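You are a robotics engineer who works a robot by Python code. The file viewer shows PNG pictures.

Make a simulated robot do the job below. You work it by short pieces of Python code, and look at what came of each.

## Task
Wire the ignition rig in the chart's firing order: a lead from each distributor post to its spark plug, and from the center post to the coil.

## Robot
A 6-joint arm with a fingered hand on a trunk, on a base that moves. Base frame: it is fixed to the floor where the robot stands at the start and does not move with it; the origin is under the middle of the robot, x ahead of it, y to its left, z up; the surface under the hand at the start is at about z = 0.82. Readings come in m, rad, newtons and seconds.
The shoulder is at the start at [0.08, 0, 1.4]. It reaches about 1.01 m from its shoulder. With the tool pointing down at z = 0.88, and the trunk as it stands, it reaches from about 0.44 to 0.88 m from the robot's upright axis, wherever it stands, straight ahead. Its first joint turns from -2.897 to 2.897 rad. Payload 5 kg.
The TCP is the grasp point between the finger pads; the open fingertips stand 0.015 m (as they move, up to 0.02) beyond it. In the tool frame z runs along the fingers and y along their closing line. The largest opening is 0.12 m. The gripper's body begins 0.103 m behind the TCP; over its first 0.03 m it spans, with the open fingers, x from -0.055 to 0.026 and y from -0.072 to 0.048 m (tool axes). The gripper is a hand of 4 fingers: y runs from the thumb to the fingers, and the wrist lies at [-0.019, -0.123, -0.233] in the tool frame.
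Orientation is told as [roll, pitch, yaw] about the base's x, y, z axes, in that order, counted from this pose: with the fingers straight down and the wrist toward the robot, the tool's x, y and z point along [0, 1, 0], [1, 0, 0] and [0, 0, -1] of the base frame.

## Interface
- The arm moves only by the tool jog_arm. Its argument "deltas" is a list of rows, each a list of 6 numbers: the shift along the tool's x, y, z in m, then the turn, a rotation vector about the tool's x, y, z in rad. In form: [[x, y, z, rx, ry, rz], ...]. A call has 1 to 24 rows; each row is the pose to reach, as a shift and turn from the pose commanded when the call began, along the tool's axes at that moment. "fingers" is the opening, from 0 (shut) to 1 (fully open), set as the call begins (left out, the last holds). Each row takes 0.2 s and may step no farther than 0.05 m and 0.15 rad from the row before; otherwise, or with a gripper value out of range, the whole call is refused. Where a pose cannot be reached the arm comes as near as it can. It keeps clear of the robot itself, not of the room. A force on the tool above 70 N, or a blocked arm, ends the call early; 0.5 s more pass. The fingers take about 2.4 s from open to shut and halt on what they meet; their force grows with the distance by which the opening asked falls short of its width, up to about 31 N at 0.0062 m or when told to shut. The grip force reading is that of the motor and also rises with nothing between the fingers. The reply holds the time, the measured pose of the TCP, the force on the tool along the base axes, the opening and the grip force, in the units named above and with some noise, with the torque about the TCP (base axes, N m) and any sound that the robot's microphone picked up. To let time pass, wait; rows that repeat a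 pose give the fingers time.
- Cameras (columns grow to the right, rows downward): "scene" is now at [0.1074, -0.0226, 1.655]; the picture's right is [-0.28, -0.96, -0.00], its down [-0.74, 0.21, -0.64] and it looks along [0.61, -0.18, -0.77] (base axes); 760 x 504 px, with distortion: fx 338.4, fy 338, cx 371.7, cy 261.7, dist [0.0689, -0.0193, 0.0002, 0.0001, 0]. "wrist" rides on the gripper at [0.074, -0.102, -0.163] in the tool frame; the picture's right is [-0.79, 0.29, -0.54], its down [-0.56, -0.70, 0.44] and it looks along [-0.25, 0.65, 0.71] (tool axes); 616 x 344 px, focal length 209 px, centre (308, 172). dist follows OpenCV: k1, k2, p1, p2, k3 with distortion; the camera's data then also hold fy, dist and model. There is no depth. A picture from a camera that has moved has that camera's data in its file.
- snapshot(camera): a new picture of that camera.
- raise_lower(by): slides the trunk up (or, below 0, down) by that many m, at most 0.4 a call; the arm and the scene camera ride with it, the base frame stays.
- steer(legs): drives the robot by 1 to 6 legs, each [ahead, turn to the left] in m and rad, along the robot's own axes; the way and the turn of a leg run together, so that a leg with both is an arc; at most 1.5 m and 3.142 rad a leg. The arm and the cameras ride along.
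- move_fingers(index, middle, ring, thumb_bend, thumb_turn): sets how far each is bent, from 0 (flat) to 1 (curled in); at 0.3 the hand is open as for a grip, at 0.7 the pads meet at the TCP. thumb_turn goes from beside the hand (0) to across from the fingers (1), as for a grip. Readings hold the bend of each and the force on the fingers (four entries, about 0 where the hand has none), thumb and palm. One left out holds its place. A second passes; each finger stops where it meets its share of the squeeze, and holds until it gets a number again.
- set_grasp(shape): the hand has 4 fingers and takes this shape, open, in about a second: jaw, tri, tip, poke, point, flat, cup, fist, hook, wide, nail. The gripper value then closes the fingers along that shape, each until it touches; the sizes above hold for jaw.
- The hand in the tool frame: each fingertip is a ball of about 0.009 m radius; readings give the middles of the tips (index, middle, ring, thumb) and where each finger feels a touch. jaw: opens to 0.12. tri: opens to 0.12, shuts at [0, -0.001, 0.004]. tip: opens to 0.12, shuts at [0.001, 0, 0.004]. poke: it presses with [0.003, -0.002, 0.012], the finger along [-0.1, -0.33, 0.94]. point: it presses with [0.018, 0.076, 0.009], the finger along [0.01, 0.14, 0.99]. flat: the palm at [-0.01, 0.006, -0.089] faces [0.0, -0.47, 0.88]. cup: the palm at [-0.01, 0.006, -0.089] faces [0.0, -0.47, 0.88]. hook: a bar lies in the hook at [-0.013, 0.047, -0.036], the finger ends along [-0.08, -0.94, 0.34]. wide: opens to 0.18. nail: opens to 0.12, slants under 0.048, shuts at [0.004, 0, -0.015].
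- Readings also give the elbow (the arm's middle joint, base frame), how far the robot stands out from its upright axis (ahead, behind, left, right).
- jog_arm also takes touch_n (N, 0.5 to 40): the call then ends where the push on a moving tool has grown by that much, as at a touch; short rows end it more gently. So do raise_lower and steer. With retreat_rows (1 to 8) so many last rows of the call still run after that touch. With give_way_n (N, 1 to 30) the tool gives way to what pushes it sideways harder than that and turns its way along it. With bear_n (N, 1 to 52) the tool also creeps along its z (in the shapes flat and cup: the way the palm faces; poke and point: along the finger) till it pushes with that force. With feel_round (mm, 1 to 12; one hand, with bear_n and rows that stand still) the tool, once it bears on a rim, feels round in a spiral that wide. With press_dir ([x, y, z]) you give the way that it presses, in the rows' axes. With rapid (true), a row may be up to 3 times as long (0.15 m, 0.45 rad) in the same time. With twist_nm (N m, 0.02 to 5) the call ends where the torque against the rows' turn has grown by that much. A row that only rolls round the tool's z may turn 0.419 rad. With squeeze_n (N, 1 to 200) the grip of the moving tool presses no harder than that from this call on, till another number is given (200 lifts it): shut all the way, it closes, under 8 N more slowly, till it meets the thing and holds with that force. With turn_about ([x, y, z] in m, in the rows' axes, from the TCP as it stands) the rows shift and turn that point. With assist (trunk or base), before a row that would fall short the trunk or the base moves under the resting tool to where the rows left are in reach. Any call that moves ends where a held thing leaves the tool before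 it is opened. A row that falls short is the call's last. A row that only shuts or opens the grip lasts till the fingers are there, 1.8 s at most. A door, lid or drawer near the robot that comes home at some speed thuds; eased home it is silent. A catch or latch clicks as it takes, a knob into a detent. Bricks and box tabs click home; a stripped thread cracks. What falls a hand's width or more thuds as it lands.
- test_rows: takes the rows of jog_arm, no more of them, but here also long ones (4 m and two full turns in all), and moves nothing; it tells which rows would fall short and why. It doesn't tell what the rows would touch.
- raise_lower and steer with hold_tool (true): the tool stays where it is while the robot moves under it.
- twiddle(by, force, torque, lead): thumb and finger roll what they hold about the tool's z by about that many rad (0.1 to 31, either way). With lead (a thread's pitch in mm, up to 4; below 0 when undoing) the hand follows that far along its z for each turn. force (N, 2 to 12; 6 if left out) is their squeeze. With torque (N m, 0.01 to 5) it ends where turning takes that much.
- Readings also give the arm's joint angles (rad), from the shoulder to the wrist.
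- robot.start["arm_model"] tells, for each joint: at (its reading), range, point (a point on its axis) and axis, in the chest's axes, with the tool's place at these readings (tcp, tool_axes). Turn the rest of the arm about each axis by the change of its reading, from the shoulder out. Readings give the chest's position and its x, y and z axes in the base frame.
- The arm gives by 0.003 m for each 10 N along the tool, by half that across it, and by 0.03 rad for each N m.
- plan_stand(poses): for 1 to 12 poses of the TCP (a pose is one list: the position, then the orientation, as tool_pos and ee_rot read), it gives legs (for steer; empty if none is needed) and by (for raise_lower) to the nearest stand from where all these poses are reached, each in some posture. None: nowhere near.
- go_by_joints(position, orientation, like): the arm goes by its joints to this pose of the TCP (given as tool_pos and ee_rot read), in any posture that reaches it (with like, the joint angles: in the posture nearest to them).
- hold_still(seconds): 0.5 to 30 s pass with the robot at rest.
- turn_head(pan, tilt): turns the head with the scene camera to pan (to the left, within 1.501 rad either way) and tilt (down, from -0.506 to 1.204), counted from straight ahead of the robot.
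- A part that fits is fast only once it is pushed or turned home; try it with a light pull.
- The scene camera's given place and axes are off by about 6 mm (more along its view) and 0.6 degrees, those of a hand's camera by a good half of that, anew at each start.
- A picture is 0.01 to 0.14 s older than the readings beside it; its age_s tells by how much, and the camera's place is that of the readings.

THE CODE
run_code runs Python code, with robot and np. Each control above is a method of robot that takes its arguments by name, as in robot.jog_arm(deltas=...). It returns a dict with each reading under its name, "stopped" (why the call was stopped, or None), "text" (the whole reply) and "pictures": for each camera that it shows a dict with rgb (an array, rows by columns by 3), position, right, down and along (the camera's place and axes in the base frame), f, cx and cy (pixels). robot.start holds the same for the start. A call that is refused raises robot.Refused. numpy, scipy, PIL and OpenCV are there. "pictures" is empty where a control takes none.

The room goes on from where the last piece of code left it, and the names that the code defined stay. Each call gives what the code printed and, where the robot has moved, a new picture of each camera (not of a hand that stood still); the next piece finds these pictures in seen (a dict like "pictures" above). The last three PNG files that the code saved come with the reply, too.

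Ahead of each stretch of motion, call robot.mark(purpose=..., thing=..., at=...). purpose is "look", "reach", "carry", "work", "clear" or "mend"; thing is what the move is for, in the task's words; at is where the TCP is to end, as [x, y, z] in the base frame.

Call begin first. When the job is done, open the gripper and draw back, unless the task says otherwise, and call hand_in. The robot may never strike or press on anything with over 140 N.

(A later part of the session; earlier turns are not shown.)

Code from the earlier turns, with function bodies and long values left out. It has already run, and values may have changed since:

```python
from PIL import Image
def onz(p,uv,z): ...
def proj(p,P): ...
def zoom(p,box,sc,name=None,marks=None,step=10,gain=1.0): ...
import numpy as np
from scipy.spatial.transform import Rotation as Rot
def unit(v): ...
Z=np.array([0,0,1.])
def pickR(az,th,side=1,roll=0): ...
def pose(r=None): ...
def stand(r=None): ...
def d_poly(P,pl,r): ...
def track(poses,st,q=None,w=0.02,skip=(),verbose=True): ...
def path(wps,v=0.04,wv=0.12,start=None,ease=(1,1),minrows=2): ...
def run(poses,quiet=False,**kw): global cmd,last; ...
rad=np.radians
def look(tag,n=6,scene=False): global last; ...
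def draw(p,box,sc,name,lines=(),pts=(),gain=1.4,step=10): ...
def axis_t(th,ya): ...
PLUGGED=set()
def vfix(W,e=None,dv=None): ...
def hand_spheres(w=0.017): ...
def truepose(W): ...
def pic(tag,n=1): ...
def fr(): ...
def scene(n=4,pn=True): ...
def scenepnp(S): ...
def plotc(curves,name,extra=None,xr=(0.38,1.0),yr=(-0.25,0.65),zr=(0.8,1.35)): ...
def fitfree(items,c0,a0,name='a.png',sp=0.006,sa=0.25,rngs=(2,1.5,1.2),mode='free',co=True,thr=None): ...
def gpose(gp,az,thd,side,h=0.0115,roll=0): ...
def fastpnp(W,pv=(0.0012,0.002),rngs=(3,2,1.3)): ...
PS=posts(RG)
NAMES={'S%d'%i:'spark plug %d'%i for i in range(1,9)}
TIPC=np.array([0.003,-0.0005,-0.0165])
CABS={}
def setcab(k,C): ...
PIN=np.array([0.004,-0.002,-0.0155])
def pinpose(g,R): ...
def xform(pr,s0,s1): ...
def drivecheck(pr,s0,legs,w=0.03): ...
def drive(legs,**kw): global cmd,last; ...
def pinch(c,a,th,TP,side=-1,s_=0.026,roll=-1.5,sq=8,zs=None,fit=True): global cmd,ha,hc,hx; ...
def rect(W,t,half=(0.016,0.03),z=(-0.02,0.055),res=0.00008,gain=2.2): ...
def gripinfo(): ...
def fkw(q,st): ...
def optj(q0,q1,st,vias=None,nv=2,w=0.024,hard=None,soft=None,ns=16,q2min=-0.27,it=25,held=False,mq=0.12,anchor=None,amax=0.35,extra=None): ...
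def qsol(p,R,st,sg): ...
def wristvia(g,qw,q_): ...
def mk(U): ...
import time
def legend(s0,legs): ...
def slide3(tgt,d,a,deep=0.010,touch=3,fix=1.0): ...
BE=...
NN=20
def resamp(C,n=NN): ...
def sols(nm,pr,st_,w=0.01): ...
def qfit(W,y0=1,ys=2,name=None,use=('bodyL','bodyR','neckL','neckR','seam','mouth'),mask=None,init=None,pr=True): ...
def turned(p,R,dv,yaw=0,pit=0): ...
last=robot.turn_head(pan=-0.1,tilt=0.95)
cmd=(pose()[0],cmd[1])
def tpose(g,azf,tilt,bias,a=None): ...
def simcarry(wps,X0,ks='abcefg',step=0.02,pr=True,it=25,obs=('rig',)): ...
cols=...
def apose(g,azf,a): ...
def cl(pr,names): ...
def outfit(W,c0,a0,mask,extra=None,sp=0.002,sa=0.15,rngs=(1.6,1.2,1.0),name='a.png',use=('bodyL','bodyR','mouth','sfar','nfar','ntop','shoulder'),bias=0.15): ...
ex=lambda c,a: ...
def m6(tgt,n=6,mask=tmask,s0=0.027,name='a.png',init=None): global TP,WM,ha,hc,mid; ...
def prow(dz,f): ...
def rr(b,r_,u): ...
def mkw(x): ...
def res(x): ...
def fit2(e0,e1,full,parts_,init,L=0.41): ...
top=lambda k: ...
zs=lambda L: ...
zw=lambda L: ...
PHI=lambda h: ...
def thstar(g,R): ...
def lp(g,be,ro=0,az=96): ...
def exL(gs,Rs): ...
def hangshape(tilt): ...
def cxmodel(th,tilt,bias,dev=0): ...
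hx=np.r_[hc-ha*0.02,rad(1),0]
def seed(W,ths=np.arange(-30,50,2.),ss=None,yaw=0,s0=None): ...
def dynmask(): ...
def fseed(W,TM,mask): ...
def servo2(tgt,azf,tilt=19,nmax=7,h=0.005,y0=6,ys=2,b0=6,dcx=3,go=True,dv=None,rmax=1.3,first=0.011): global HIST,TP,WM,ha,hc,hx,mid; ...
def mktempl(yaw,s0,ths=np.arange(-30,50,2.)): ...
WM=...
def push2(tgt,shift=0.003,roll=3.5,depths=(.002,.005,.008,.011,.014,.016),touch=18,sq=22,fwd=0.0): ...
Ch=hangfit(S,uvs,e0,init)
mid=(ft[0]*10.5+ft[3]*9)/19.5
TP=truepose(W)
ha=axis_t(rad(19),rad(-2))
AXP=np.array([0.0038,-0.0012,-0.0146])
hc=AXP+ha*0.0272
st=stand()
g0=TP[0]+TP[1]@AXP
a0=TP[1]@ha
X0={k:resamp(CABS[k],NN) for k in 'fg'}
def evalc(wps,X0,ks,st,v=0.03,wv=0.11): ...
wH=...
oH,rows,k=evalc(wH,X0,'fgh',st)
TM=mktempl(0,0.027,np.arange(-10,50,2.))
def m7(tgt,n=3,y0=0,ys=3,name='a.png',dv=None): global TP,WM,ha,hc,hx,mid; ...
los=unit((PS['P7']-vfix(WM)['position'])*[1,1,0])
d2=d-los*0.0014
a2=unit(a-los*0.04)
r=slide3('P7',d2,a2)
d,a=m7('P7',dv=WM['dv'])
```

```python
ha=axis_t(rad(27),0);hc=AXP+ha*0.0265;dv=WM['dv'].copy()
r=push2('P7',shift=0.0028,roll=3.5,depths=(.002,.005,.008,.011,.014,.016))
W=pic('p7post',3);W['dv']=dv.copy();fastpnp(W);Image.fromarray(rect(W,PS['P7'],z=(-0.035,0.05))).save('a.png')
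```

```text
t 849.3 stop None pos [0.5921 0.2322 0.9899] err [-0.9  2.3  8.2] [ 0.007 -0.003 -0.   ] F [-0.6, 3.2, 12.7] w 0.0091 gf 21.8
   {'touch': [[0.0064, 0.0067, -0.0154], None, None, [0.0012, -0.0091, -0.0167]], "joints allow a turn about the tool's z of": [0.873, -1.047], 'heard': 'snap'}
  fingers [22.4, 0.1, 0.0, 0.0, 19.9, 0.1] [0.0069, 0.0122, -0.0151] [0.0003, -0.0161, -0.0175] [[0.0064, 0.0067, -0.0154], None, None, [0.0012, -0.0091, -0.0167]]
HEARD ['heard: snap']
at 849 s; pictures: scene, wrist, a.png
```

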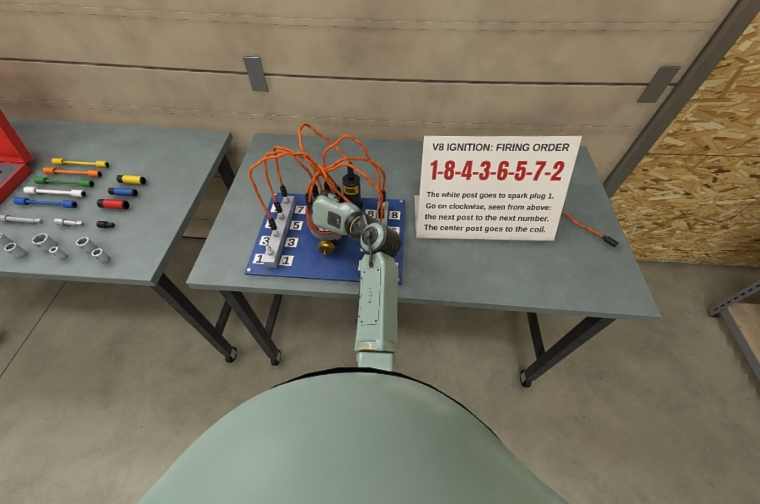

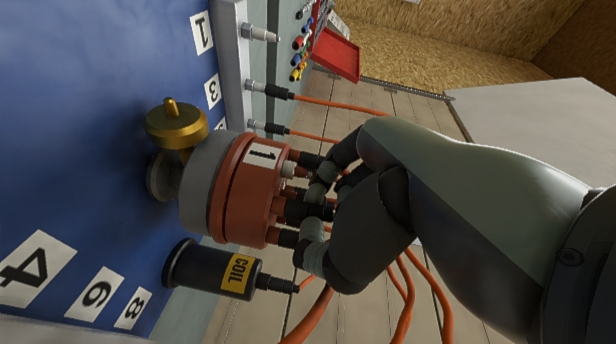

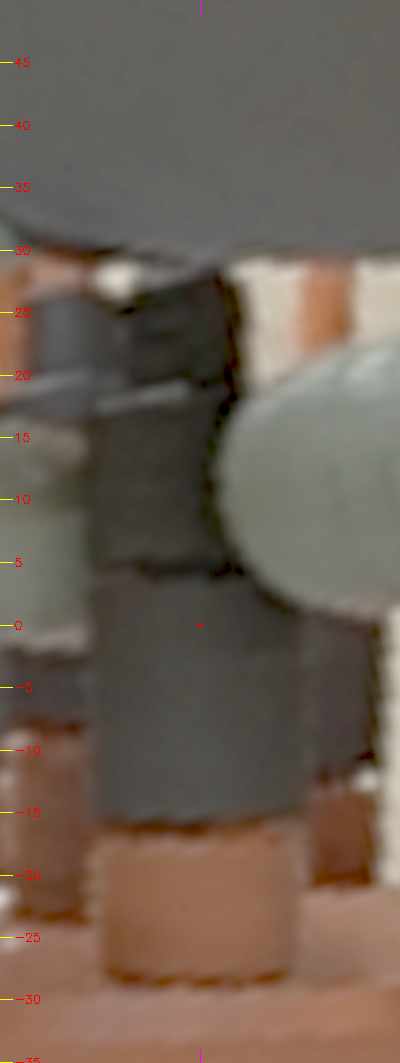

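```python
PLUGGED.add('P7');cD,aD=BE['Dr'];azD=np.arctan2(aD[1],aD[0]);gpD=cD-aD*0.0245
S=scene(6);scenepnp(S);Sv=vfix(S);print(proj(Sv,[cD,cD-aD*0.043]));zoom(S,(540,190,660,270),8,'a.png')
for side in (-1,1):
  for th in (5,20):
    pr=gpose(gpD,azD,th,side,h=0.0105)
    for s1 in ((0.16,-0.24,-0.6,1.41),(0.2,-0.25,-0.6,1.41),(0.1,-0.45,-0.3,1.41),(0.05,-0.3,-0.6,1.35),(0.25,-0.15,-0.8,1.41)):
        sols('side %d th %d %s'%(side,th,s1),pr,s1,0.03)
```

```text
[[617.5279 244.3012]
 [602.833  236.539 ]]
side -1 th 5 (0.16, -0.24, -0.6, 1.41) [([-0.04, 0.87, 0.42, 0.01, -1.94, -2.98], 0.03), ([-0.04, 0.87, 0.42, -3.13, 1.94, 0.17], -0.27)] [(0.0834, 'chart', 'palm'), (0.0946, 'foot', 'curl'), (0.3408, 'door', 'fore')]
side -1 th 5 (0.2, -0.25, -0.6, 1.41) [([-0.02, 0.65, 0.85, -0.0, -2.15, -3.0], -0.14), ([-0.02, 0.65, 0.85, 3.14, 2.15, 0.14], -0.28)] [(0.0834, 'chart', 'palm'), (0.0946, 'foot', 'curl'), (0.3408, 'door', 'wrist')]
side -1 th 5 (0.1, -0.45, -0.3, 1.41) [([-0.04, 0.69, 0.78, 0.22, -2.08, -2.63], -0.07), ([-0.04, 0.69, 0.78, -2.92, 2.08, 0.52], -0.07)] [(0.0834, 'chart', 'palm'), (0.0946, 'foot', 'curl'), (0.3408, 'door', 'wrist')]
side -1 th 5 (0.05, -0.3, -0.6, 1.35) [] [(0.0834, 'chart', 'palm'), (0.0946, 'foot', 'curl'), (0.3408, 'door', 'wrist')]
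side -1 th 5 (0.25, -0.15, -0.8, 1.41) [([-0.07, 0.75, 0.66, -0.1, -2.05, 3.12], -0.12), ([-0.07, 0.75, 0.66, 3.04, 2.05, -0.02], -0.18)] [(0.0834, 'chart', 'palm'), (0.0946, 'foot', 'curl'), (0.3408, 'door', 'wrist')]
side -1 th 20 (0.16, -0.24, -0.6, 1.41) [] [(0.0697, 'chart', 'palm'), (0.0797, 'foot', 'palm'), (0.3061, 'door', 'wrist')]
side -1 th 20 (0.2, -0.25, -0.6, 1.41) [([-0.1, 0.7, 0.69, -0.17, -2.09, -2.85], -0.09), ([-0.1, 0.7, 0.69, 2.97, 2.09, 0.29], -0.11)] [(0.0697, 'chart', 'palm'), (0.0797, 'foot', 'palm'), (0.3061, 'door', 'wrist')]
side -1 th 20 (0.1, -0.45, -0.3, 1.41) [] [(0.0697, 'chart', 'palm'), (0.0797, 'foot', 'palm'), (0.3061, 'door', 'wrist')]
side -1 th 20 (0.05, -0.3, -0.6, 1.35) [] [(0.0697, 'chart', 'palm'), (0.0797, 'foot', 'palm'), (0.3061, 'door', 'wrist')]
side -1 th 20 (0.25, -0.15, -0.8, 1.41) [([-0.15, 0.79, 0.52, -0.27, -1.98, -3.0], 0.01), ([-0.15, 0.79, 0.52, 2.87, 1.98, 0.15], -0.01)] [(0.0592, 'chart', 'fore'), (0.0797, 'foot', 'palm'), (0.3061, 'door', 'wrist')]
side 1 th 5 (0.16, -0.24, -0.6, 1.41) [([-0.01, 0.06, 1.75, -0.15, -1.17, 0.09], 0.33), ([-0.01, 0.06, 1.75, 3.0, 1.17, -3.05], -0.13)] [(0.0697, 'chart', 'cam'), (0.1101, 'foot', 'thumb'), (0.3685, 'board', 'fore')]
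side 1 th 5 (0.2, -0.25, -0.6, 1.41) [([0.03, -0.03, 1.85, -0.12, -1.18, 0.05], 0.24), ([0.03, -0.03, 1.85, 3.02, 1.18, -3.09], -0.16)] [(0.0697, 'chart', 'cam'), (0.1101, 'foot', 'thumb'), (0.3552, 'board', 'fore')]
side 1 th 5 (0.1, -0.45, -0.3, 1.41) [([-0.21, 0.02, 1.79, -0.43, -1.32, 0.58], 0.29), ([-0.21, 0.02, 1.79, 2.72, 1.32, -2.56], 0.15)] [(0.0697, 'chart', 'cam'), (0.1101, 'foot', 'thumb'), (0.4569, 'door', 'index')]
side 1 th 5 (0.05, -0.3, -0.6, 1.35) [([-0.25, 0.26, 1.67, -0.28, -1.34, 0.3], 0.53), ([-0.25, 0.26, 1.67, 2.86, 1.34, -2.84], 0.0)] [(0.0697, 'chart', 'cam'), (0.1101, 'foot', 'thumb'), (0.4291, 'board', 'fore')]
side 1 th 5 (0.25, -0.15, -0.8, 1.41) [([0.07, 0.04, 1.77, 0.04, -1.16, -0.2], 0.31), ([0.07, 0.04, 1.77, -3.1, 1.16, 2.94], -0.24)] [(0.0697, 'chart', 'cam'), (0.1101, 'foot', 'thumb'), (0.2885, 'board', 'fore')]
side 1 th 20 (0.16, -0.24, -0.6, 1.41) [([-0.15, 0.08, 1.7, -0.45, -1.22, 0.16], 0.35), ([-0.15, 0.08, 1.7, 2.69, 1.22, -2.98], 0.02)] [(0.0331, 'chart', 'cam'), (0.0942, 'foot', 'cam'), (0.3615, 'board', 'fore')]
side 1 th 20 (0.2, -0.25, -0.6, 1.41) [([-0.12, -0.01, 1.81, -0.44, -1.22, 0.13], 0.26), ([-0.12, -0.01, 1.81, 2.7, 1.22, -3.01], -0.01)] [(0.0331, 'chart', 'cam'), (0.0942, 'foot', 'cam'), (0.3523, 'board', 'fore')]
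side 1 th 20 (0.1, -0.45, -0.3, 1.41) [([-0.32, 0.1, 1.68, -0.65, -1.46, 0.57], 0.37), ([-0.32, 0.1, 1.68, 2.49, 1.46, -2.58], 0.37)] [(0.0331, 'chart', 'cam'), (0.0942, 'foot', 'cam'), (0.448, 'board', 'cam')]
side 1 th 20 (0.05, -0.3, -0.6, 1.35) [([-0.35, 0.31, 1.57, -0.54, -1.4, 0.29], 0.58), ([-0.35, 0.31, 1.57, 2.6, 1.4, -2.85], 0.15)] [(0.0331, 'chart', 'cam'), (0.0942, 'foot', 'cam'), (0.4138, 'board', 'fore')]
side 1 th 20 (0.25, -0.15, -0.8, 1.41) [([-0.07, 0.03, 1.77, -0.29, -1.13, -0.11], 0.3), ([-0.07, 0.03, 1.77, 2.85, 1.13, 3.03], -0.03)] [(0.0331, 'chart', 'cam'), (0.0942, 'foot', 'cam'), (0.2799, 'board', 'fore')]
at 849 s; pictures: a.png
```

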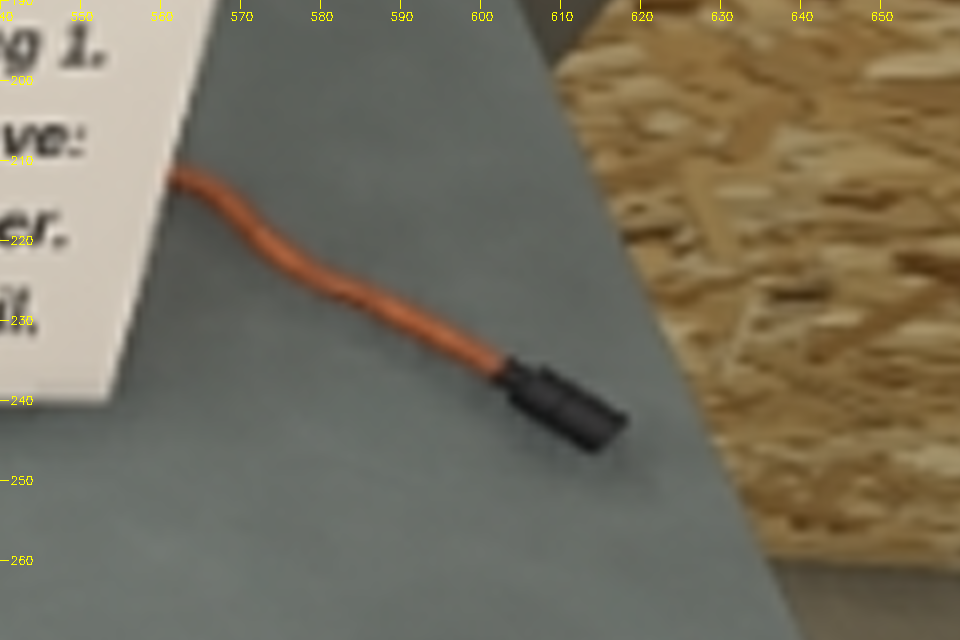

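```python
wE=[wH[-1],((0.578,0.231,0.994),2,(0,0,-1))];Xh=simcarry(wE,oH[-1],ks='fgh',pr=False)[-1];setcab('h',resamp(Xh['h'],59));CABN=tuple('cab_'+k for k in 'abcdefgh')
st=stand();LEG=[0.31,-0.8];sR=tuple(legend(st,[LEG]));print(np.round(sR,3))
prP=gpose(gpD,azD,21,1,h=0.0105);sols('pick',prP,sR,0.03)
p0,Rk=cmd;pu=p0+[0,0.002,0.008];fh=unit(Rk[:,2]*[1,1,0]);rh=np.cross(fh,Z);print(fh)
retW=[turned(pu,Rk,rr(0.014,0,0.005),0,0),turned(pu,Rk,rr(0.04,-0.004,0.010),0,0),turned(pu,Rk,rr(0.10,-0.004,0.012),-6,0)]
rows=path(retW,v=0.026,start=(pu,Rk),ease=(1,0));kR=track(rows,st,w=0.017)
for gD in ((0.53,-0.40,0.98),(0.56,-0.44,0.98),(0.55,-0.45,1.03)):
    prD=pinpose(gD,prP[1]);prD0=xform(prD,sR,st);print(np.round(prD0[0],3));sols('drive',prD0,st,0.03);drivecheck(prD0,st,[LEG])
Rk_=vfix(S);print([np.round(onz(Rk_,uv,0.0),2) for uv in ((708,312),(735,385))])
```

```text
[ 0.128 -0.007 -0.623  1.409]
pick [([0.17, 0.52, 1.06, -0.3, -0.91, -0.11], 0.79), ([0.17, 0.52, 1.06, 2.84, 0.91, 3.03], -0.03)] [(0.0309, 'chart', 'cam'), (0.0921, 'foot', 'cam'), (0.2748, 'cab_h', 'upper')]
[ 0.9973  0.0735 -0.    ]
rows 5 joint margin 0.28 (4, 1) max dq 0.10 end q [ 0.08  0.01  0.    1.98 -2.43  0.87  1.27] 
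 clear [(0.0006, 'rig', 'itip', 0), (0.0051, 'cab_h', 'curl', 0), (0.0216, 'cab_g', 'index', 0), (0.035, 'cab_e', 'ttip', 0), (0.0361, 'cab_a', 'index', 0), (0.038, 'cab_f', 'curl', 0)]
[0.399 0.066 0.967]
drive [([0.06, 0.08, 2.17, -0.3, -1.58, -0.21], 0.35), ([0.06, 0.08, 2.17, 2.84, 1.58, 2.93], 0.02)] [(0.0371, 'cab_h', 'index'), (0.076, 'rig', 'index'), (0.1142, 'cab_f', 'index')]
drive end [ 0.128 -0.007 -0.623  1.409] tcp [ 0.526 -0.408  0.967] [(0.0339, 'cab_h', 'palm'), (0.0861, 'rig', 'index'), (0.0946, 'cab_f', 'index'), (0.1234, 'chart', 'index')]
[0.448 0.059 0.967]
drive [([0.09, 0.19, 2.03, -0.28, -1.54, -0.23], 0.46), ([0.09, 0.19, 2.03, 2.86, 1.54, 2.92], 0.0)] [(-0.0056, 'cab_h', 'index'), (0.0522, 'rig', 'index'), (0.0653, 'cab_f', 'index')]
drive end [ 0.128 -0.007 -0.623  1.409] tcp [ 0.556 -0.448  0.967] [(0.028, 'cab_h', 'palm'), (0.0681, 'cab_f', 'index'), (0.0913, 'rig', 'itip'), (0.0923, 'chart', 'index')]
[0.449 0.045 1.017]
drive [([0.12, 0.26, 2.1, -0.26, -1.67, -0.29], 0.33), ([0.12, 0.26, 2.1, 2.88, 1.67, 2.85], -0.02)] [(0.0064, 'cab_h', 'index'), (0.0723, 'cab_f', 'index'), (0.1029, 'rig', 'index')]
drive end [ 0.128 -0.007 -0.623  1.409] tcp [ 0.546 -0.458  1.017] [(0.052, 'cab_h', 'palm'), (0.086, 'cab_f', 'index'), (0.1232, 'chart', 'index'), (0.1326, 'rig', 'itip')]
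[array([ 0.92, -1.57,  0.  ]), array([ 0.55, -1.52,  0.  ])]
at 849 s; pictures: none, as the robot has not moved
```

```python
prD=pinpose((0.52,-0.50,0.97),prP[1]);prD0=xform(prD,sR,st);print(np.round(prD0[0],3));sols('drive',prD0,st,0.03);drivecheck(prD0,st,[LEG])
qR=kR['qs'][-1];q1=qsol(*prD0,st,-1);best=None
for vs in ([((0.42,0.12,1.02),(-2.0,0.45,1.0)),((0.44,-0.01,1.0),(-1.2,-0.5,0.4))],[((0.43,0.14,1.0),(-2.2,0.6,1.1)),((0.44,0.0,0.98),(-1.6,-0.1,0.7)),((0.45,-0.03,0.97),(-0.9,-0.9,0.2))]):
    vias=[wristvia(np.array(g),qw,qR) for g,qw in vs];print(np.round(vias,2))
    sp,T=optj(qR,q1,st,vias=vias,w=0.02,hard={'rig':0.03,'table':0.05,'board':0.04,'cab_h':0.025,'cab_f':0.03,'chart':0.05},q2min=-0.24)
    tt=np.linspace(0,T,9)[1:-1];rows=path(retW+[fkw(sp(t),st) for t in tt]+[prD0],v=0.028,wv=0.11,start=(pu,Rk));k=track(rows,st,w=0.017)
    print([np.round(p+R@PIN,2).tolist() for p,R in rows[::3]])
    if best is None or k['dq']<best[0]: best=(k['dq'],rows,sp,T)
```

```text
[ 0.464 -0.011  0.957]
drive [([0.25, 0.21, 1.97, -0.18, -1.47, -0.35], 0.48), ([0.25, 0.21, 1.97, 2.97, 1.47, 2.79], -0.1)] [(0.044, 'cab_h', 'palm'), (0.0891, 'cab_f', 'index'), (0.0943, 'rig', 'index')]
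drive end [ 0.128 -0.007 -0.623  1.409] tcp [ 0.516 -0.508  0.957] [(0.094, 'cab_h', 'cam'), (0.1081, 'chart', 'index'), (0.1196, 'cab_f', 'palm'), (0.1438, 'table', 'index')]
[[ 0.25 -0.27  0.    2.08 -2.    0.45  1.  ]
 [ 0.12 -0.18  0.    1.97 -1.2  -0.5   0.4 ]]
cost 1.92 in 5s
rows 27 joint margin 0.03 (12, 1) max dq 0.88 end q [ 0.25  0.21  0.    1.97 -0.18 -1.47 -0.35] 
 clear [(0.001, 'rig', 'itip', 0), (0.0057, 'cab_h', 'curl', 0), (0.022, 'cab_g', 'index', 0), (0.0355, 'cab_e', 'ttip', 0), (0.0366, 'cab_a', 'index', 0), (0.0384, 'cab_f', 'curl', 0)]
[[0.57, 0.23, 1.0], [0.5, 0.23, 1.0], [0.46, 0.17, 1.0], [0.44, 0.11, 1.02], [0.44, 0.08, 1.04], [0.45, 0.04, 1.02], [0.45, 0.0, 0.98], [0.46, -0.01, 0.96], [0.46, -0.01, 0.96]]
[[ 0.23 -0.21  0.    2.06 -2.2   0.6   1.1 ]
 [ 0.25 -0.23  0.    1.9  -1.6  -0.1   0.7 ]
 [ 0.1  -0.05  0.    1.94 -0.9  -0.9   0.2 ]]
cost 1.62 in 7s
rows 26 joint margin 0.03 (12, 1) max dq 0.16 end q [ 0.25  0.21  0.    1.97 -0.18 -1.47 -0.35] 
 clear [(0.001, 'rig', 'itip', 0), (0.0058, 'cab_h', 'curl', 0), (0.0221, 'cab_g', 'index', 0), (0.0356, 'cab_e', 'ttip', 0), (0.0367, 'cab_a', 'index', 0), (0.0385, 'cab_f', 'curl', 0)]
[[0.57, 0.23, 1.0], [0.49, 0.23, 1.0], [0.47, 0.17, 1.0], [0.45, 0.12, 1.0], [0.45, 0.07, 0.99], [0.45, 0.03, 0.99], [0.46, 0.01, 0.98], [0.46, 0.01, 0.96], [0.46, -0.0, 0.97]]
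at 849 s; pictures: none, as the robot has not moved
```

```python
rows=best[1];Sp,Nn_=hand_spheres(0.017);cc=np.array([cl(pr,('cab_h','rig','cab_f')) for pr in rows]);print(np.round(cc.T*1000).astype(int))
assert cc[4:,0].min()>0.012
robot.mark(purpose="clear",thing="lead boot on "+NAMES['P7'],at=list(map(float,rows[5][0])))
run([(pu,Rk)]*3,fingers=0.135,quiet=True);r=run(rows[:7]);W=pic('doneP7',1)
robot.mark(purpose="reach",thing="last lead, at the table's right end",at=list(map(float,prP[0])))
r=run(rows[7:]);print(np.round(last['joint angles'],2))
W['dv']=dv.copy();fastpnp(W);Image.fromarray(rect(W,PS['P7'],z=(-0.035,0.05))).save('a.png')
S=scene(8);scenepnp(S);Sv=vfix(S);Image.fromarray(draw(S,(230,110,430,300),5.5,None,lines=[(proj(Sv,CABS[k]),(0,255,0)) for k in 'h'],gain=1.2)).save('b.png')
```

```text
[[  6  24  47  72  73  56  49  47  45  45  38  33  27  27  24  26  32  35  34  32  33  35  38  41  43  44]
 [  1  16  38  62  82  80  74  73  73  73  74  76  77  80  86  92  96  97  97  96  94  93  94  95  95  95]
 [ 38  51  75  99 119 119 117 116 117 114 112 109 106 104 103  99  96  92  90  89  89  89  89  90  90  90]]
t 852.3 stop None pos [0.4826 0.1717 1.0002] err [1.  1.8 0.3] [ 0.007 -0.002 -0.002] F [0.9, -0.1, 0.1] w 0.0173 gf 0.0
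   {"joints allow a turn about the tool's z of": [0.349, -0.873]}
t 856.4 stop None pos [ 0.4627 -0.0103  0.9562] err [-0.8  1.  -0.8] [0.001 0.001 0.005] F [0.1, 0.3, 0.9] w 0.0173 gf 0.0
   {"joints allow a turn about the tool's z of": [1.745, -1.222]}
[ 0.26  0.2   0.    1.98 -0.17 -1.47 -0.35]
at 856 s; pictures: scene, wrist, a.png, b.png
```

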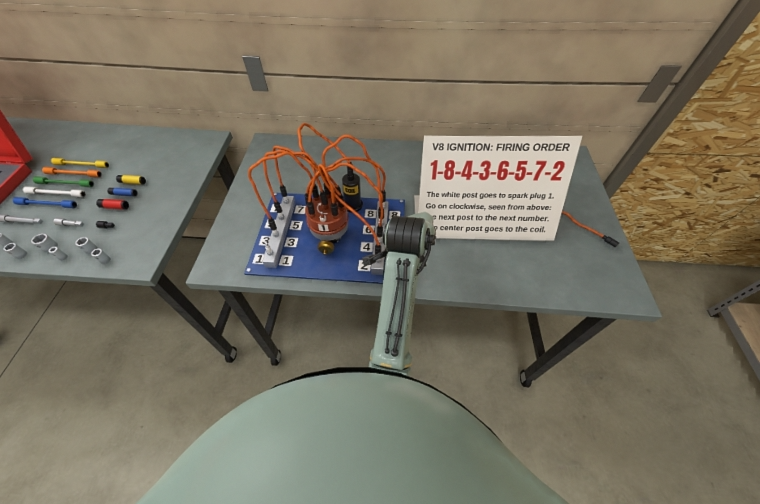

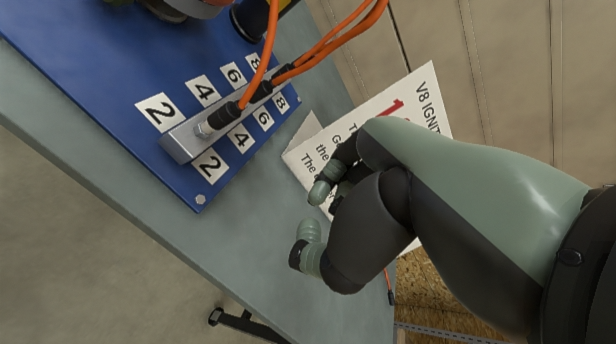

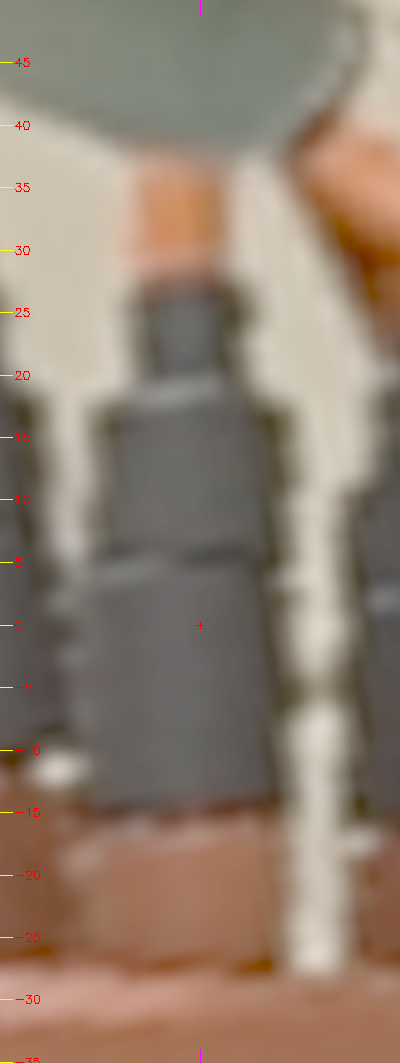

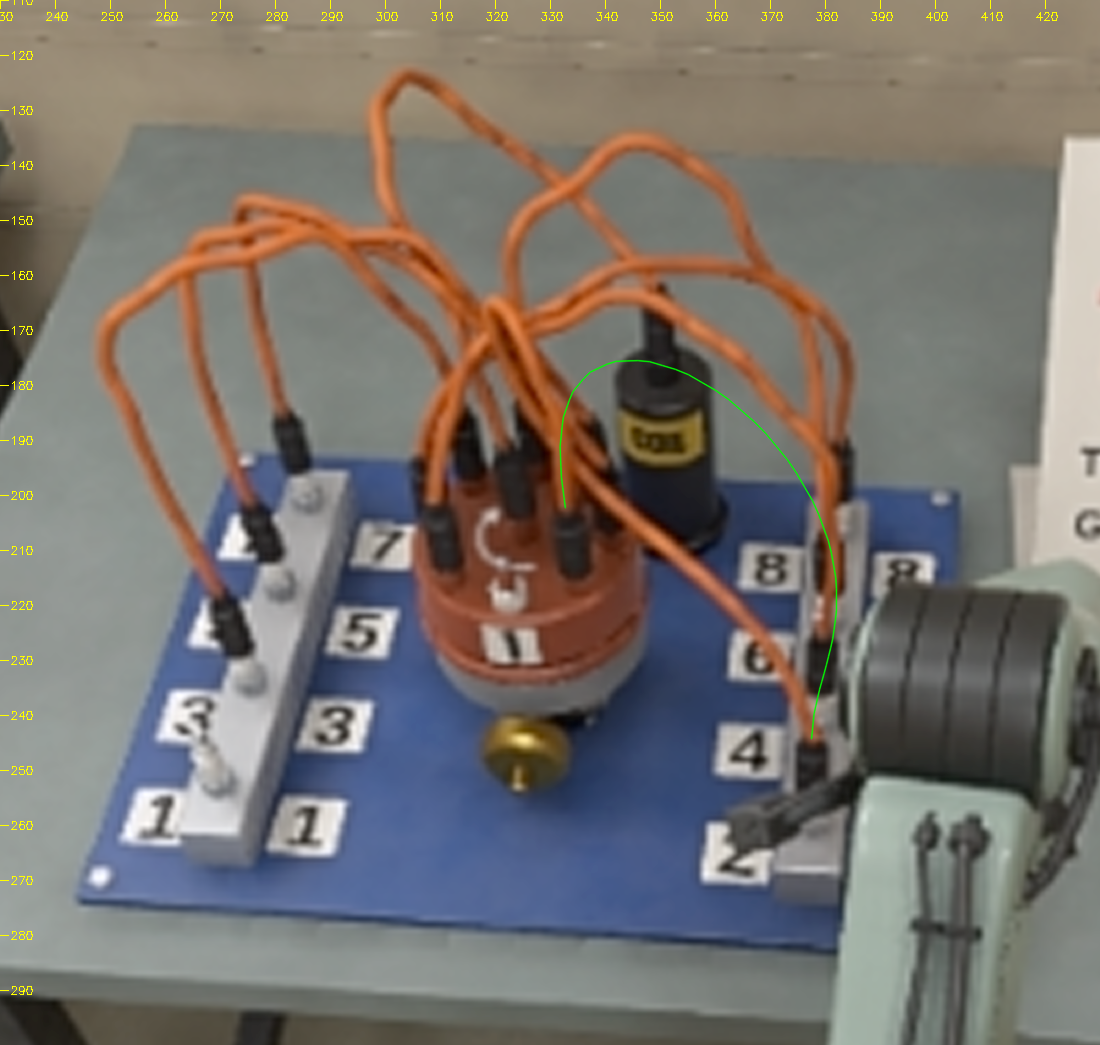

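```python
Sh1=S;Wh1=W
drive([LEG]);st=stand()
S=scene(8);Sv=vfix(S);W=look('dfar',4);W['dv']=np.zeros(6)
print(proj(Sv,[cD,cD-aD*0.043]),proj(vfix(W),[cD,cD-aD*0.043]))
```

```text
stand [ 0.1358 -0.0104 -0.6447  1.4086] None
t 859.7 stop None pos [ 0.511  -0.5189  0.9572] err [-0.3 -0.7  0. ] [0.002 0.001 0.001] F [0.0, 0.4, 0.4] w 0.0173 gf 0.2
[[405.3715 238.4161]
 [391.6506 238.9101]] [[268.4792 143.8759]
 [251.6133 124.6697]]
at 860 s; pictures: scene, wrist
```

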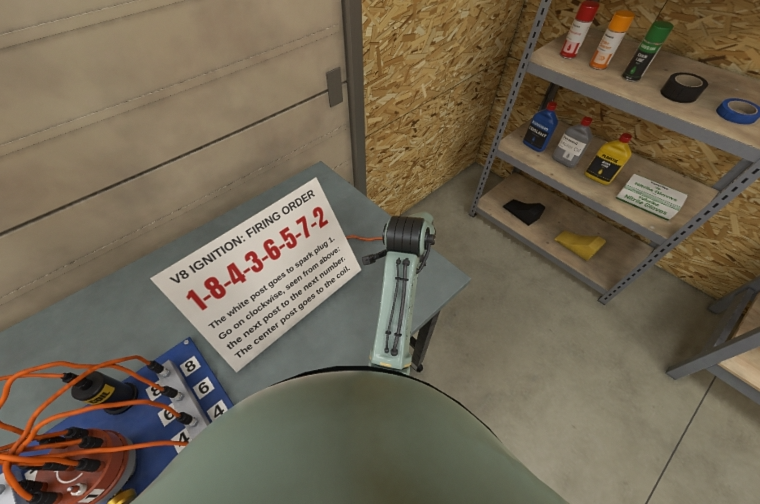

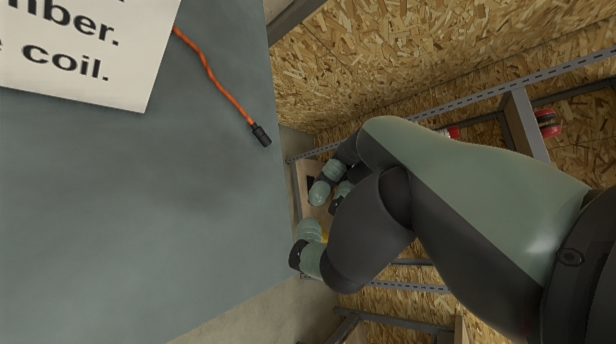

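```python
Sh2=S
cD2,aD2=fitfree([W],cD,aD,mode='flat',co=False,name='b.png')
THP=21;prP=gpose(cD2-aD2*0.025,np.arctan2(aD2[1],aD2[0]),THP,1,h=0.0105,roll=rad(1.5))
rows=path([(prP[0]+[-0.035,0.012,0.085],prP[1]),(prP[0]+[0,0,0.022],prP[1])],v=0.03);k=track(rows,st,w=0.03,skip=('table',))
assert k['worst'][0][0]>0.02
r=run(rows,fingers=0.27)
W=look('dnear',4);W['dv']=np.zeros(6);TP=truepose(W)
cD3,aD3=fitfree([W],cD2,aD2,mode='flat',co=False);print('true-cmd',(TP[0]-cmd[0])*1000)
```

```text
boot mouth [ 0.6408 -0.6018  0.829 ] axis [-0.711  -0.7032  0.    ] az -135.3 el 0.0 sd [0.1 0.1 6. ] [ 0.7 14.3] n [56] rms 0.09
rows 9 joint margin 0.58 (2, 1) max dq 0.12 end q [ 0.12  0.49  0.    1.17 -0.37 -0.99 -0.  ] 
 clear [(0.0281, 'chart', 'cam', 8), (0.1061, 'foot', 'thumb', 8), (0.2566, 'board', 'fore', 0), (0.2655, 'cab_h', 'upper', 2), (0.2907, 'rig', 'fore', 0), (0.3179, 'cab_f', 'fore', 7)]
t 861.9 stop None pos [ 0.6545 -0.5892  0.8389] err [1.6 1.8 0.4] [-0.    -0.002 -0.   ] F [-0.1, -0.8, -0.4] w 0.0323 gf 0.0
   {"joints allow a turn about the tool's z of": [1.047, -1.222]}
boot mouth [ 0.6419 -0.6006  0.829 ] axis [-0.7163 -0.6977  0.    ] az -135.8 el 0.0 sd [0.1 0.1 6. ] [ 0.4 14.3] n [37] rms 0.09
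true-cmd [1.1205 2.6041 0.0207]
at 862 s; pictures: scene, wrist, b.png, a.png
```

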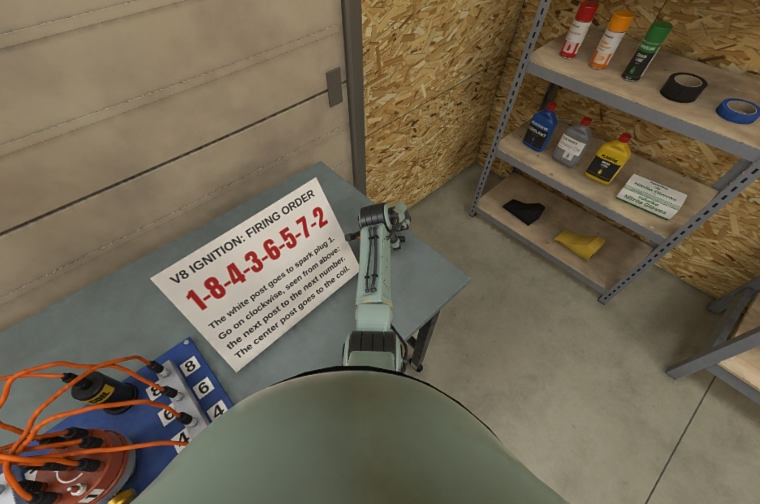

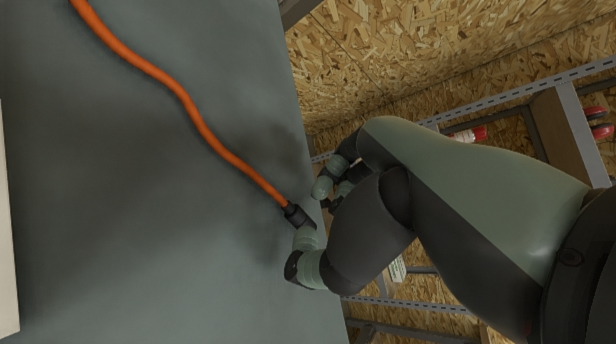

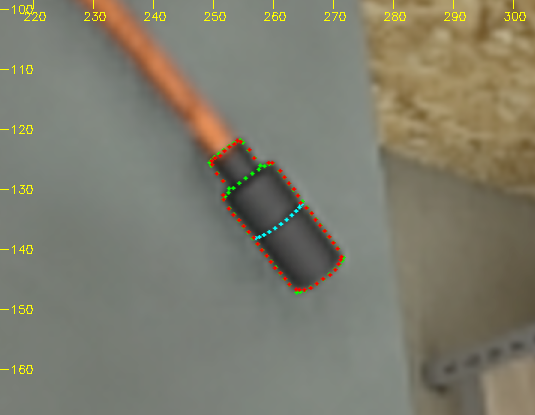

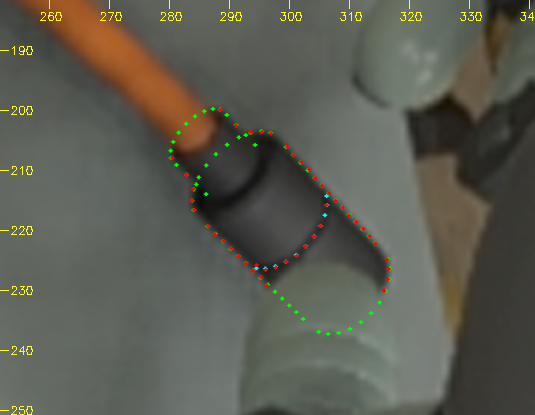

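```python
print(TIPC)
pr=gpose(cD3-aD3*0.025,np.arctan2(aD3[1],aD3[0]),THP,1,h=0.0105,roll=rad(1.5));ct=pr[1].T@(cD3-pr[0]);at=pr[1].T@aD3;s_pred=(ct-np.array([0.004,-0.0015,-0.0155]))@at;print(s_pred,ct-at*s_pred)
W=pinch(cD3,aD3,THP,TP,side=1,s_=0.025+(0.0255-s_pred),fit=False)
ft=np.array(last['fingertips']);mid=(ft[0]*10.5+ft[3]*9)/19.5;print(mid)
W=look('dg',4);W['dv']=np.zeros(6);TP=truepose(W);mk_=dynmask();c0=TP[1].T@(cD3-TP[0]);a0=TP[1].T@aD3;print(c0,a0)
t0=time.time();hc,ha=outfit(W,c0,a0,mk_,extra=lambda c,a:[((c-a*0.026)[1]-mid[1]+0.0003)/0.0005],sp=0.001,sa=0.06,rngs=(2,1.3,1));gripinfo();print(time.time()-t0)
```

```text
[ 0.003  -0.0005 -0.0165]
0.025575212476951936 [ 0.0042 -0.0005 -0.015 ]
t 863.9 stop stopped in row 6: the force on the tool changed by as much as was asked; the commanded pose now lies on the row's line, as far along as the tool got pos [ 0.6548 -0.5927  0.8169] err [0. 0. 0.] [0. 0. 0.] F [-0.6, -0.4, 0.1] w 0.0324 gf 0.1
   {"joints allow a turn about the tool's z of": [1.047, -1.222], 'stopped in row 6': "the force on the tool changed by as much as was asked; the commanded pose now lies on the row's line, as far along as the tool got"}
[[ 0.6782 -0.6052  0.8309]
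 [ 0.642  -0.5683  0.8297]]
t 865.8 stop None pos [ 0.655  -0.5909  0.8181] err [0.2 1.8 1.2] [0. 0. 0.] F [0.3, 0.2, 1.7] w 0.0116 gf 3.7
   {'mean force': [0.04, -0.6, 1.97], 'touch': [[0.0064, 0.0057, -0.0114], None, None, [0.0026, -0.0109, -0.0166]], "joints allow a turn about the tool's z of": [1.047, -1.222]}
  fingers [5.7, 0.0, 0.1, 0.1, 3.9, 0.0] [0.0053, 0.0131, -0.0149] [0.0027, -0.0187, -0.0178] [[0.0064, 0.0057, -0.0114], None, None, [0.0026, -0.0109, -0.0166]]
[ 0.0041 -0.0016 -0.0162]
[-0.0177 -0.001  -0.0042] [-0.9358  0.0012  0.3526]
mouth [-19.5  -3.5  -6.1] axis [-0.963 -0.058  0.263] sd [0.2 0.4 0.5] [0.5 0.7] {'bodyL': (2, 0.0), 'bodyR': (14, 0.1), 'sfar': (14, 0.08), 'nfar': (5, 0.52), 'ntop': (6, 0.19)}
s 25.6 off [ 1.  -0.4  3.4] theta 15.3 yaw -3.3
0.5668368339538574
at 866 s; pictures: scene, wrist, a.png
```

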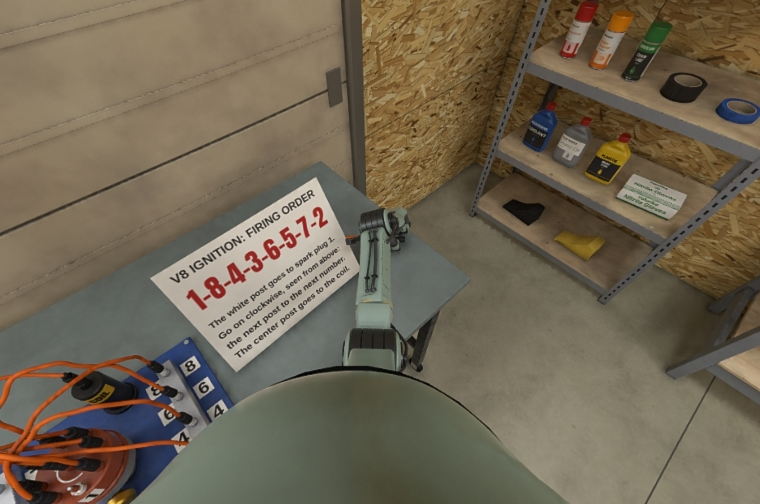

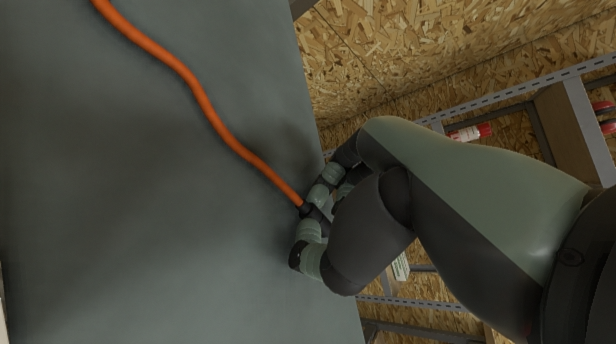

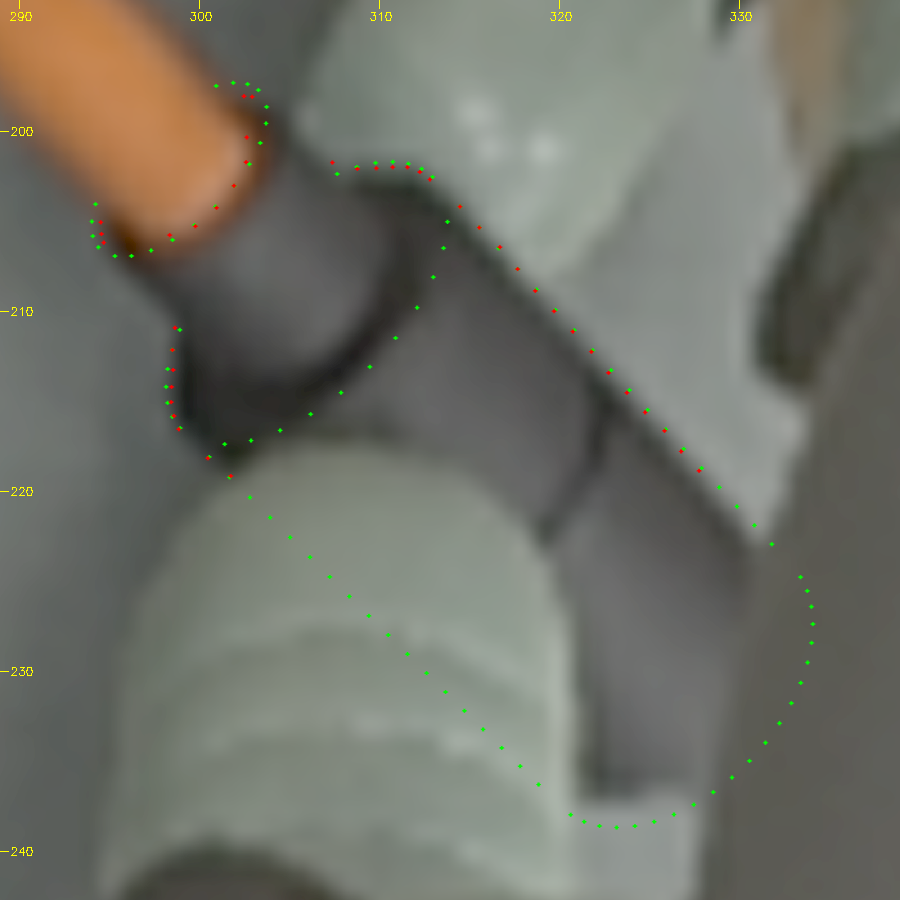

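```python
def ax1(th,yaw=0): return axis_t(rad(th),rad(yaw))*[-1,1,1]
ha=ax1(19);AXP=np.array([0.0048,-0.0018,-0.0130]);hc=AXP+ha*0.0255;st=stand();q0=np.array(last['joint angles']);print(np.round(q0,2))
FAR=np.array([0.93,-0.26])
def thstar1(g,R):
    ph=rad(PHI(g[2]-0.83));v=unit(np.r_[g[:2]-FAR,0]);v=unit(v+np.array([-0.716,-0.698,0])*np.interp(g[2],[0.83,0.95],[3,0]));u=v*np.cos(ph)+Z*np.sin(ph);t=R.T@u
    return np.degrees(np.arctan2(t[2],-t[0])),np.hypot(t[0],t[2])
def lp1(g,be,az,ro=0):
    R=pickR(rad(az),rad(be),1,0);a=R@ax1(19);return pinpose(g,Rot.from_rotvec(a*rad(ro)).as_matrix()@R)
VS=[((0.64,-0.66,0.87),38,-128,0),((0.645,-0.74,0.97),64,-118,10),((0.66,-0.76,1.13),88,-112,30),((0.60,-0.68,1.30),100,-112,65)]
for v in VS: pr=lp1(*v);print(np.round(thstar1(np.array(v[0]),pr[1]),1),np.round(pr[1][:,2],2),end=' ');sols(str(v),pr,st)
for azf in (-40,-22,0):
    prE=tpose((0.51,-0.50,1.37),azf,140,0);sols('end %d'%azf,prE,st)
sB=tuple(legend(st,[(-LEG[0],-LEG[1])]));print(np.round(sB,3))
for g,azf,tl in (((0.45,0.25,1.34),40,110),((0.46,0.38,1.25),60,80),((0.47,0.42,1.12),68,54),((0.50,0.42,0.94),68,25),((0.505,0.421,0.917),68,0)):
    sols(str((g,azf,tl)),tpose(g,azf,tl,0),sB)
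```

```text
[ 0.12  0.5   0.    1.09 -0.39 -0.92  0.04]
[19.7  1. ] [-0.38 -0.49 -0.79] ((0.64, -0.66, 0.87), 38, -128, 0) [([0.16, 0.6, 0.96, -0.57, -0.84, -0.15], 0.87), ([0.16, 0.6, 0.96, 2.57, 0.84, 2.99], 0.01)] [(0.0537, 'chart', 'cam'), (0.1035, 'foot', 'cam'), (0.2901, 'cab_h', 'upper')]
[18.2  1. ] [-0.27 -0.86 -0.43] ((0.645, -0.74, 0.97), 64, -118, 10) [([0.23, 0.59, 1.02, -0.8, -0.46, -0.35], 0.86), ([0.23, 0.59, 1.02, 2.34, 0.46, 2.79], 0.21)] [(0.1307, 'chart', 'cam'), (0.1498, 'foot', 'cam'), (0.2996, 'cab_h', 'upper')]
[16.1  1. ] [ 0.11 -0.99  0.01] ((0.66, -0.76, 1.13), 88, -112, 30) [([0.36, 0.56, 1.25, 0.98, -0.22, -2.38], 0.62), ([0.36, 0.56, 1.25, -2.16, 0.22, 0.76], 0.7)] [(0.2455, 'chart', 'wrist'), (0.2703, 'foot', 'cam'), (0.3169, 'cab_h', 'upper')]
[15.2  1. ] [ 0.63 -0.73  0.26] ((0.6, -0.68, 1.3), 100, -112, 65) [([0.62, 0.6, 1.55, 1.56, -1.0, -2.68], 0.32), ([0.62, 0.6, 1.55, -1.58, 1.0, 0.46], 0.87)] [(0.328, 'chart', 'palm'), (0.3534, 'cab_h', 'upper'), (0.3874, 'foot', 'fore')]
end -40 [([0.63, 0.2, 2.25, 1.59, -0.72, -2.01], 0.31), ([0.63, 0.2, 2.25, -1.56, 0.72, 1.13], 0.31)] [(0.2902, 'board', 'fore'), (0.3025, 'cab_h', 'upper'), (0.3278, 'rig', 'fore')]
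end -22 [([0.72, 0.32, 2.06, 1.9, -0.99, -2.04], 0.5), ([0.72, 0.32, 2.06, -1.24, 0.99, 1.11], 0.5)] [(0.3257, 'cab_h', 'upper'), (0.329, 'board', 'fore'), (0.368, 'rig', 'fore')]
end 0 [([0.74, 0.49, 1.78, 2.17, -1.31, -2.01], 0.69), ([0.74, 0.49, 1.78, -0.97, 1.31, 1.14], 0.7)] [(0.351, 'cab_h', 'upper'), (0.3834, 'board', 'fore'), (0.3947, 'chart', 'thumb')]
[-0.158  0.063  0.155  1.409]
((0.45, 0.25, 1.34), 40, 110) [([0.04, 0.12, 2.19, 1.69, -0.4, -1.77], 0.37), ([0.04, 0.12, 2.19, -1.45, 0.4, 1.37], 0.37)] [(0.1879, 'cab_h', 'thumb'), (0.2249, 'cab_g', 'thumb'), (0.2251, 'cab_f', 'thumb')]
((0.46, 0.38, 1.25), 60, 80) [([-0.24, 0.11, 1.96, 2.02, -0.2, -1.71], 0.38), ([-0.24, 0.11, 1.96, -1.13, 0.2, 1.43], 0.38)] [(0.1623, 'cab_d', 'thumb'), (0.1742, 'cab_h', 'palm'), (0.1922, 'cab_g', 'curl')]
((0.47, 0.42, 1.12), 68, 54) [([-0.32, 0.08, 1.74, 2.52, -0.12, -1.87], 0.34), ([-0.32, 0.08, 1.74, -0.62, 0.12, 1.27], 0.35)] [(0.099, 'cab_d', 'curl'), (0.1084, 'cab_g', 'palm'), (0.1235, 'cab_f', 'palm')]
((0.5, 0.42, 0.94), 68, 25) [([-0.32, 0.13, 1.33, -3.12, -0.13, -2.13], -0.26), ([-0.32, 0.13, 1.33, 0.02, 0.13, 1.01], 0.4)] [(0.0219, 'rig', 'ttip'), (0.0461, 'cab_d', 'index'), (0.0785, 'board', 'palm')]
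((0.505, 0.421, 0.917), 68, 0) [([-0.3, 0.14, 1.41, 0.23, -0.25, 1.13], 0.41), ([-0.3, 0.14, 1.41, -2.91, 0.25, -2.01], -0.05)] [(0.0048, 'rig', 'ttip'), (0.039, 'cab_d', 'index'), (0.0512, 'board', 'palm')]
at 866 s; pictures: none, as the robot has not moved
```

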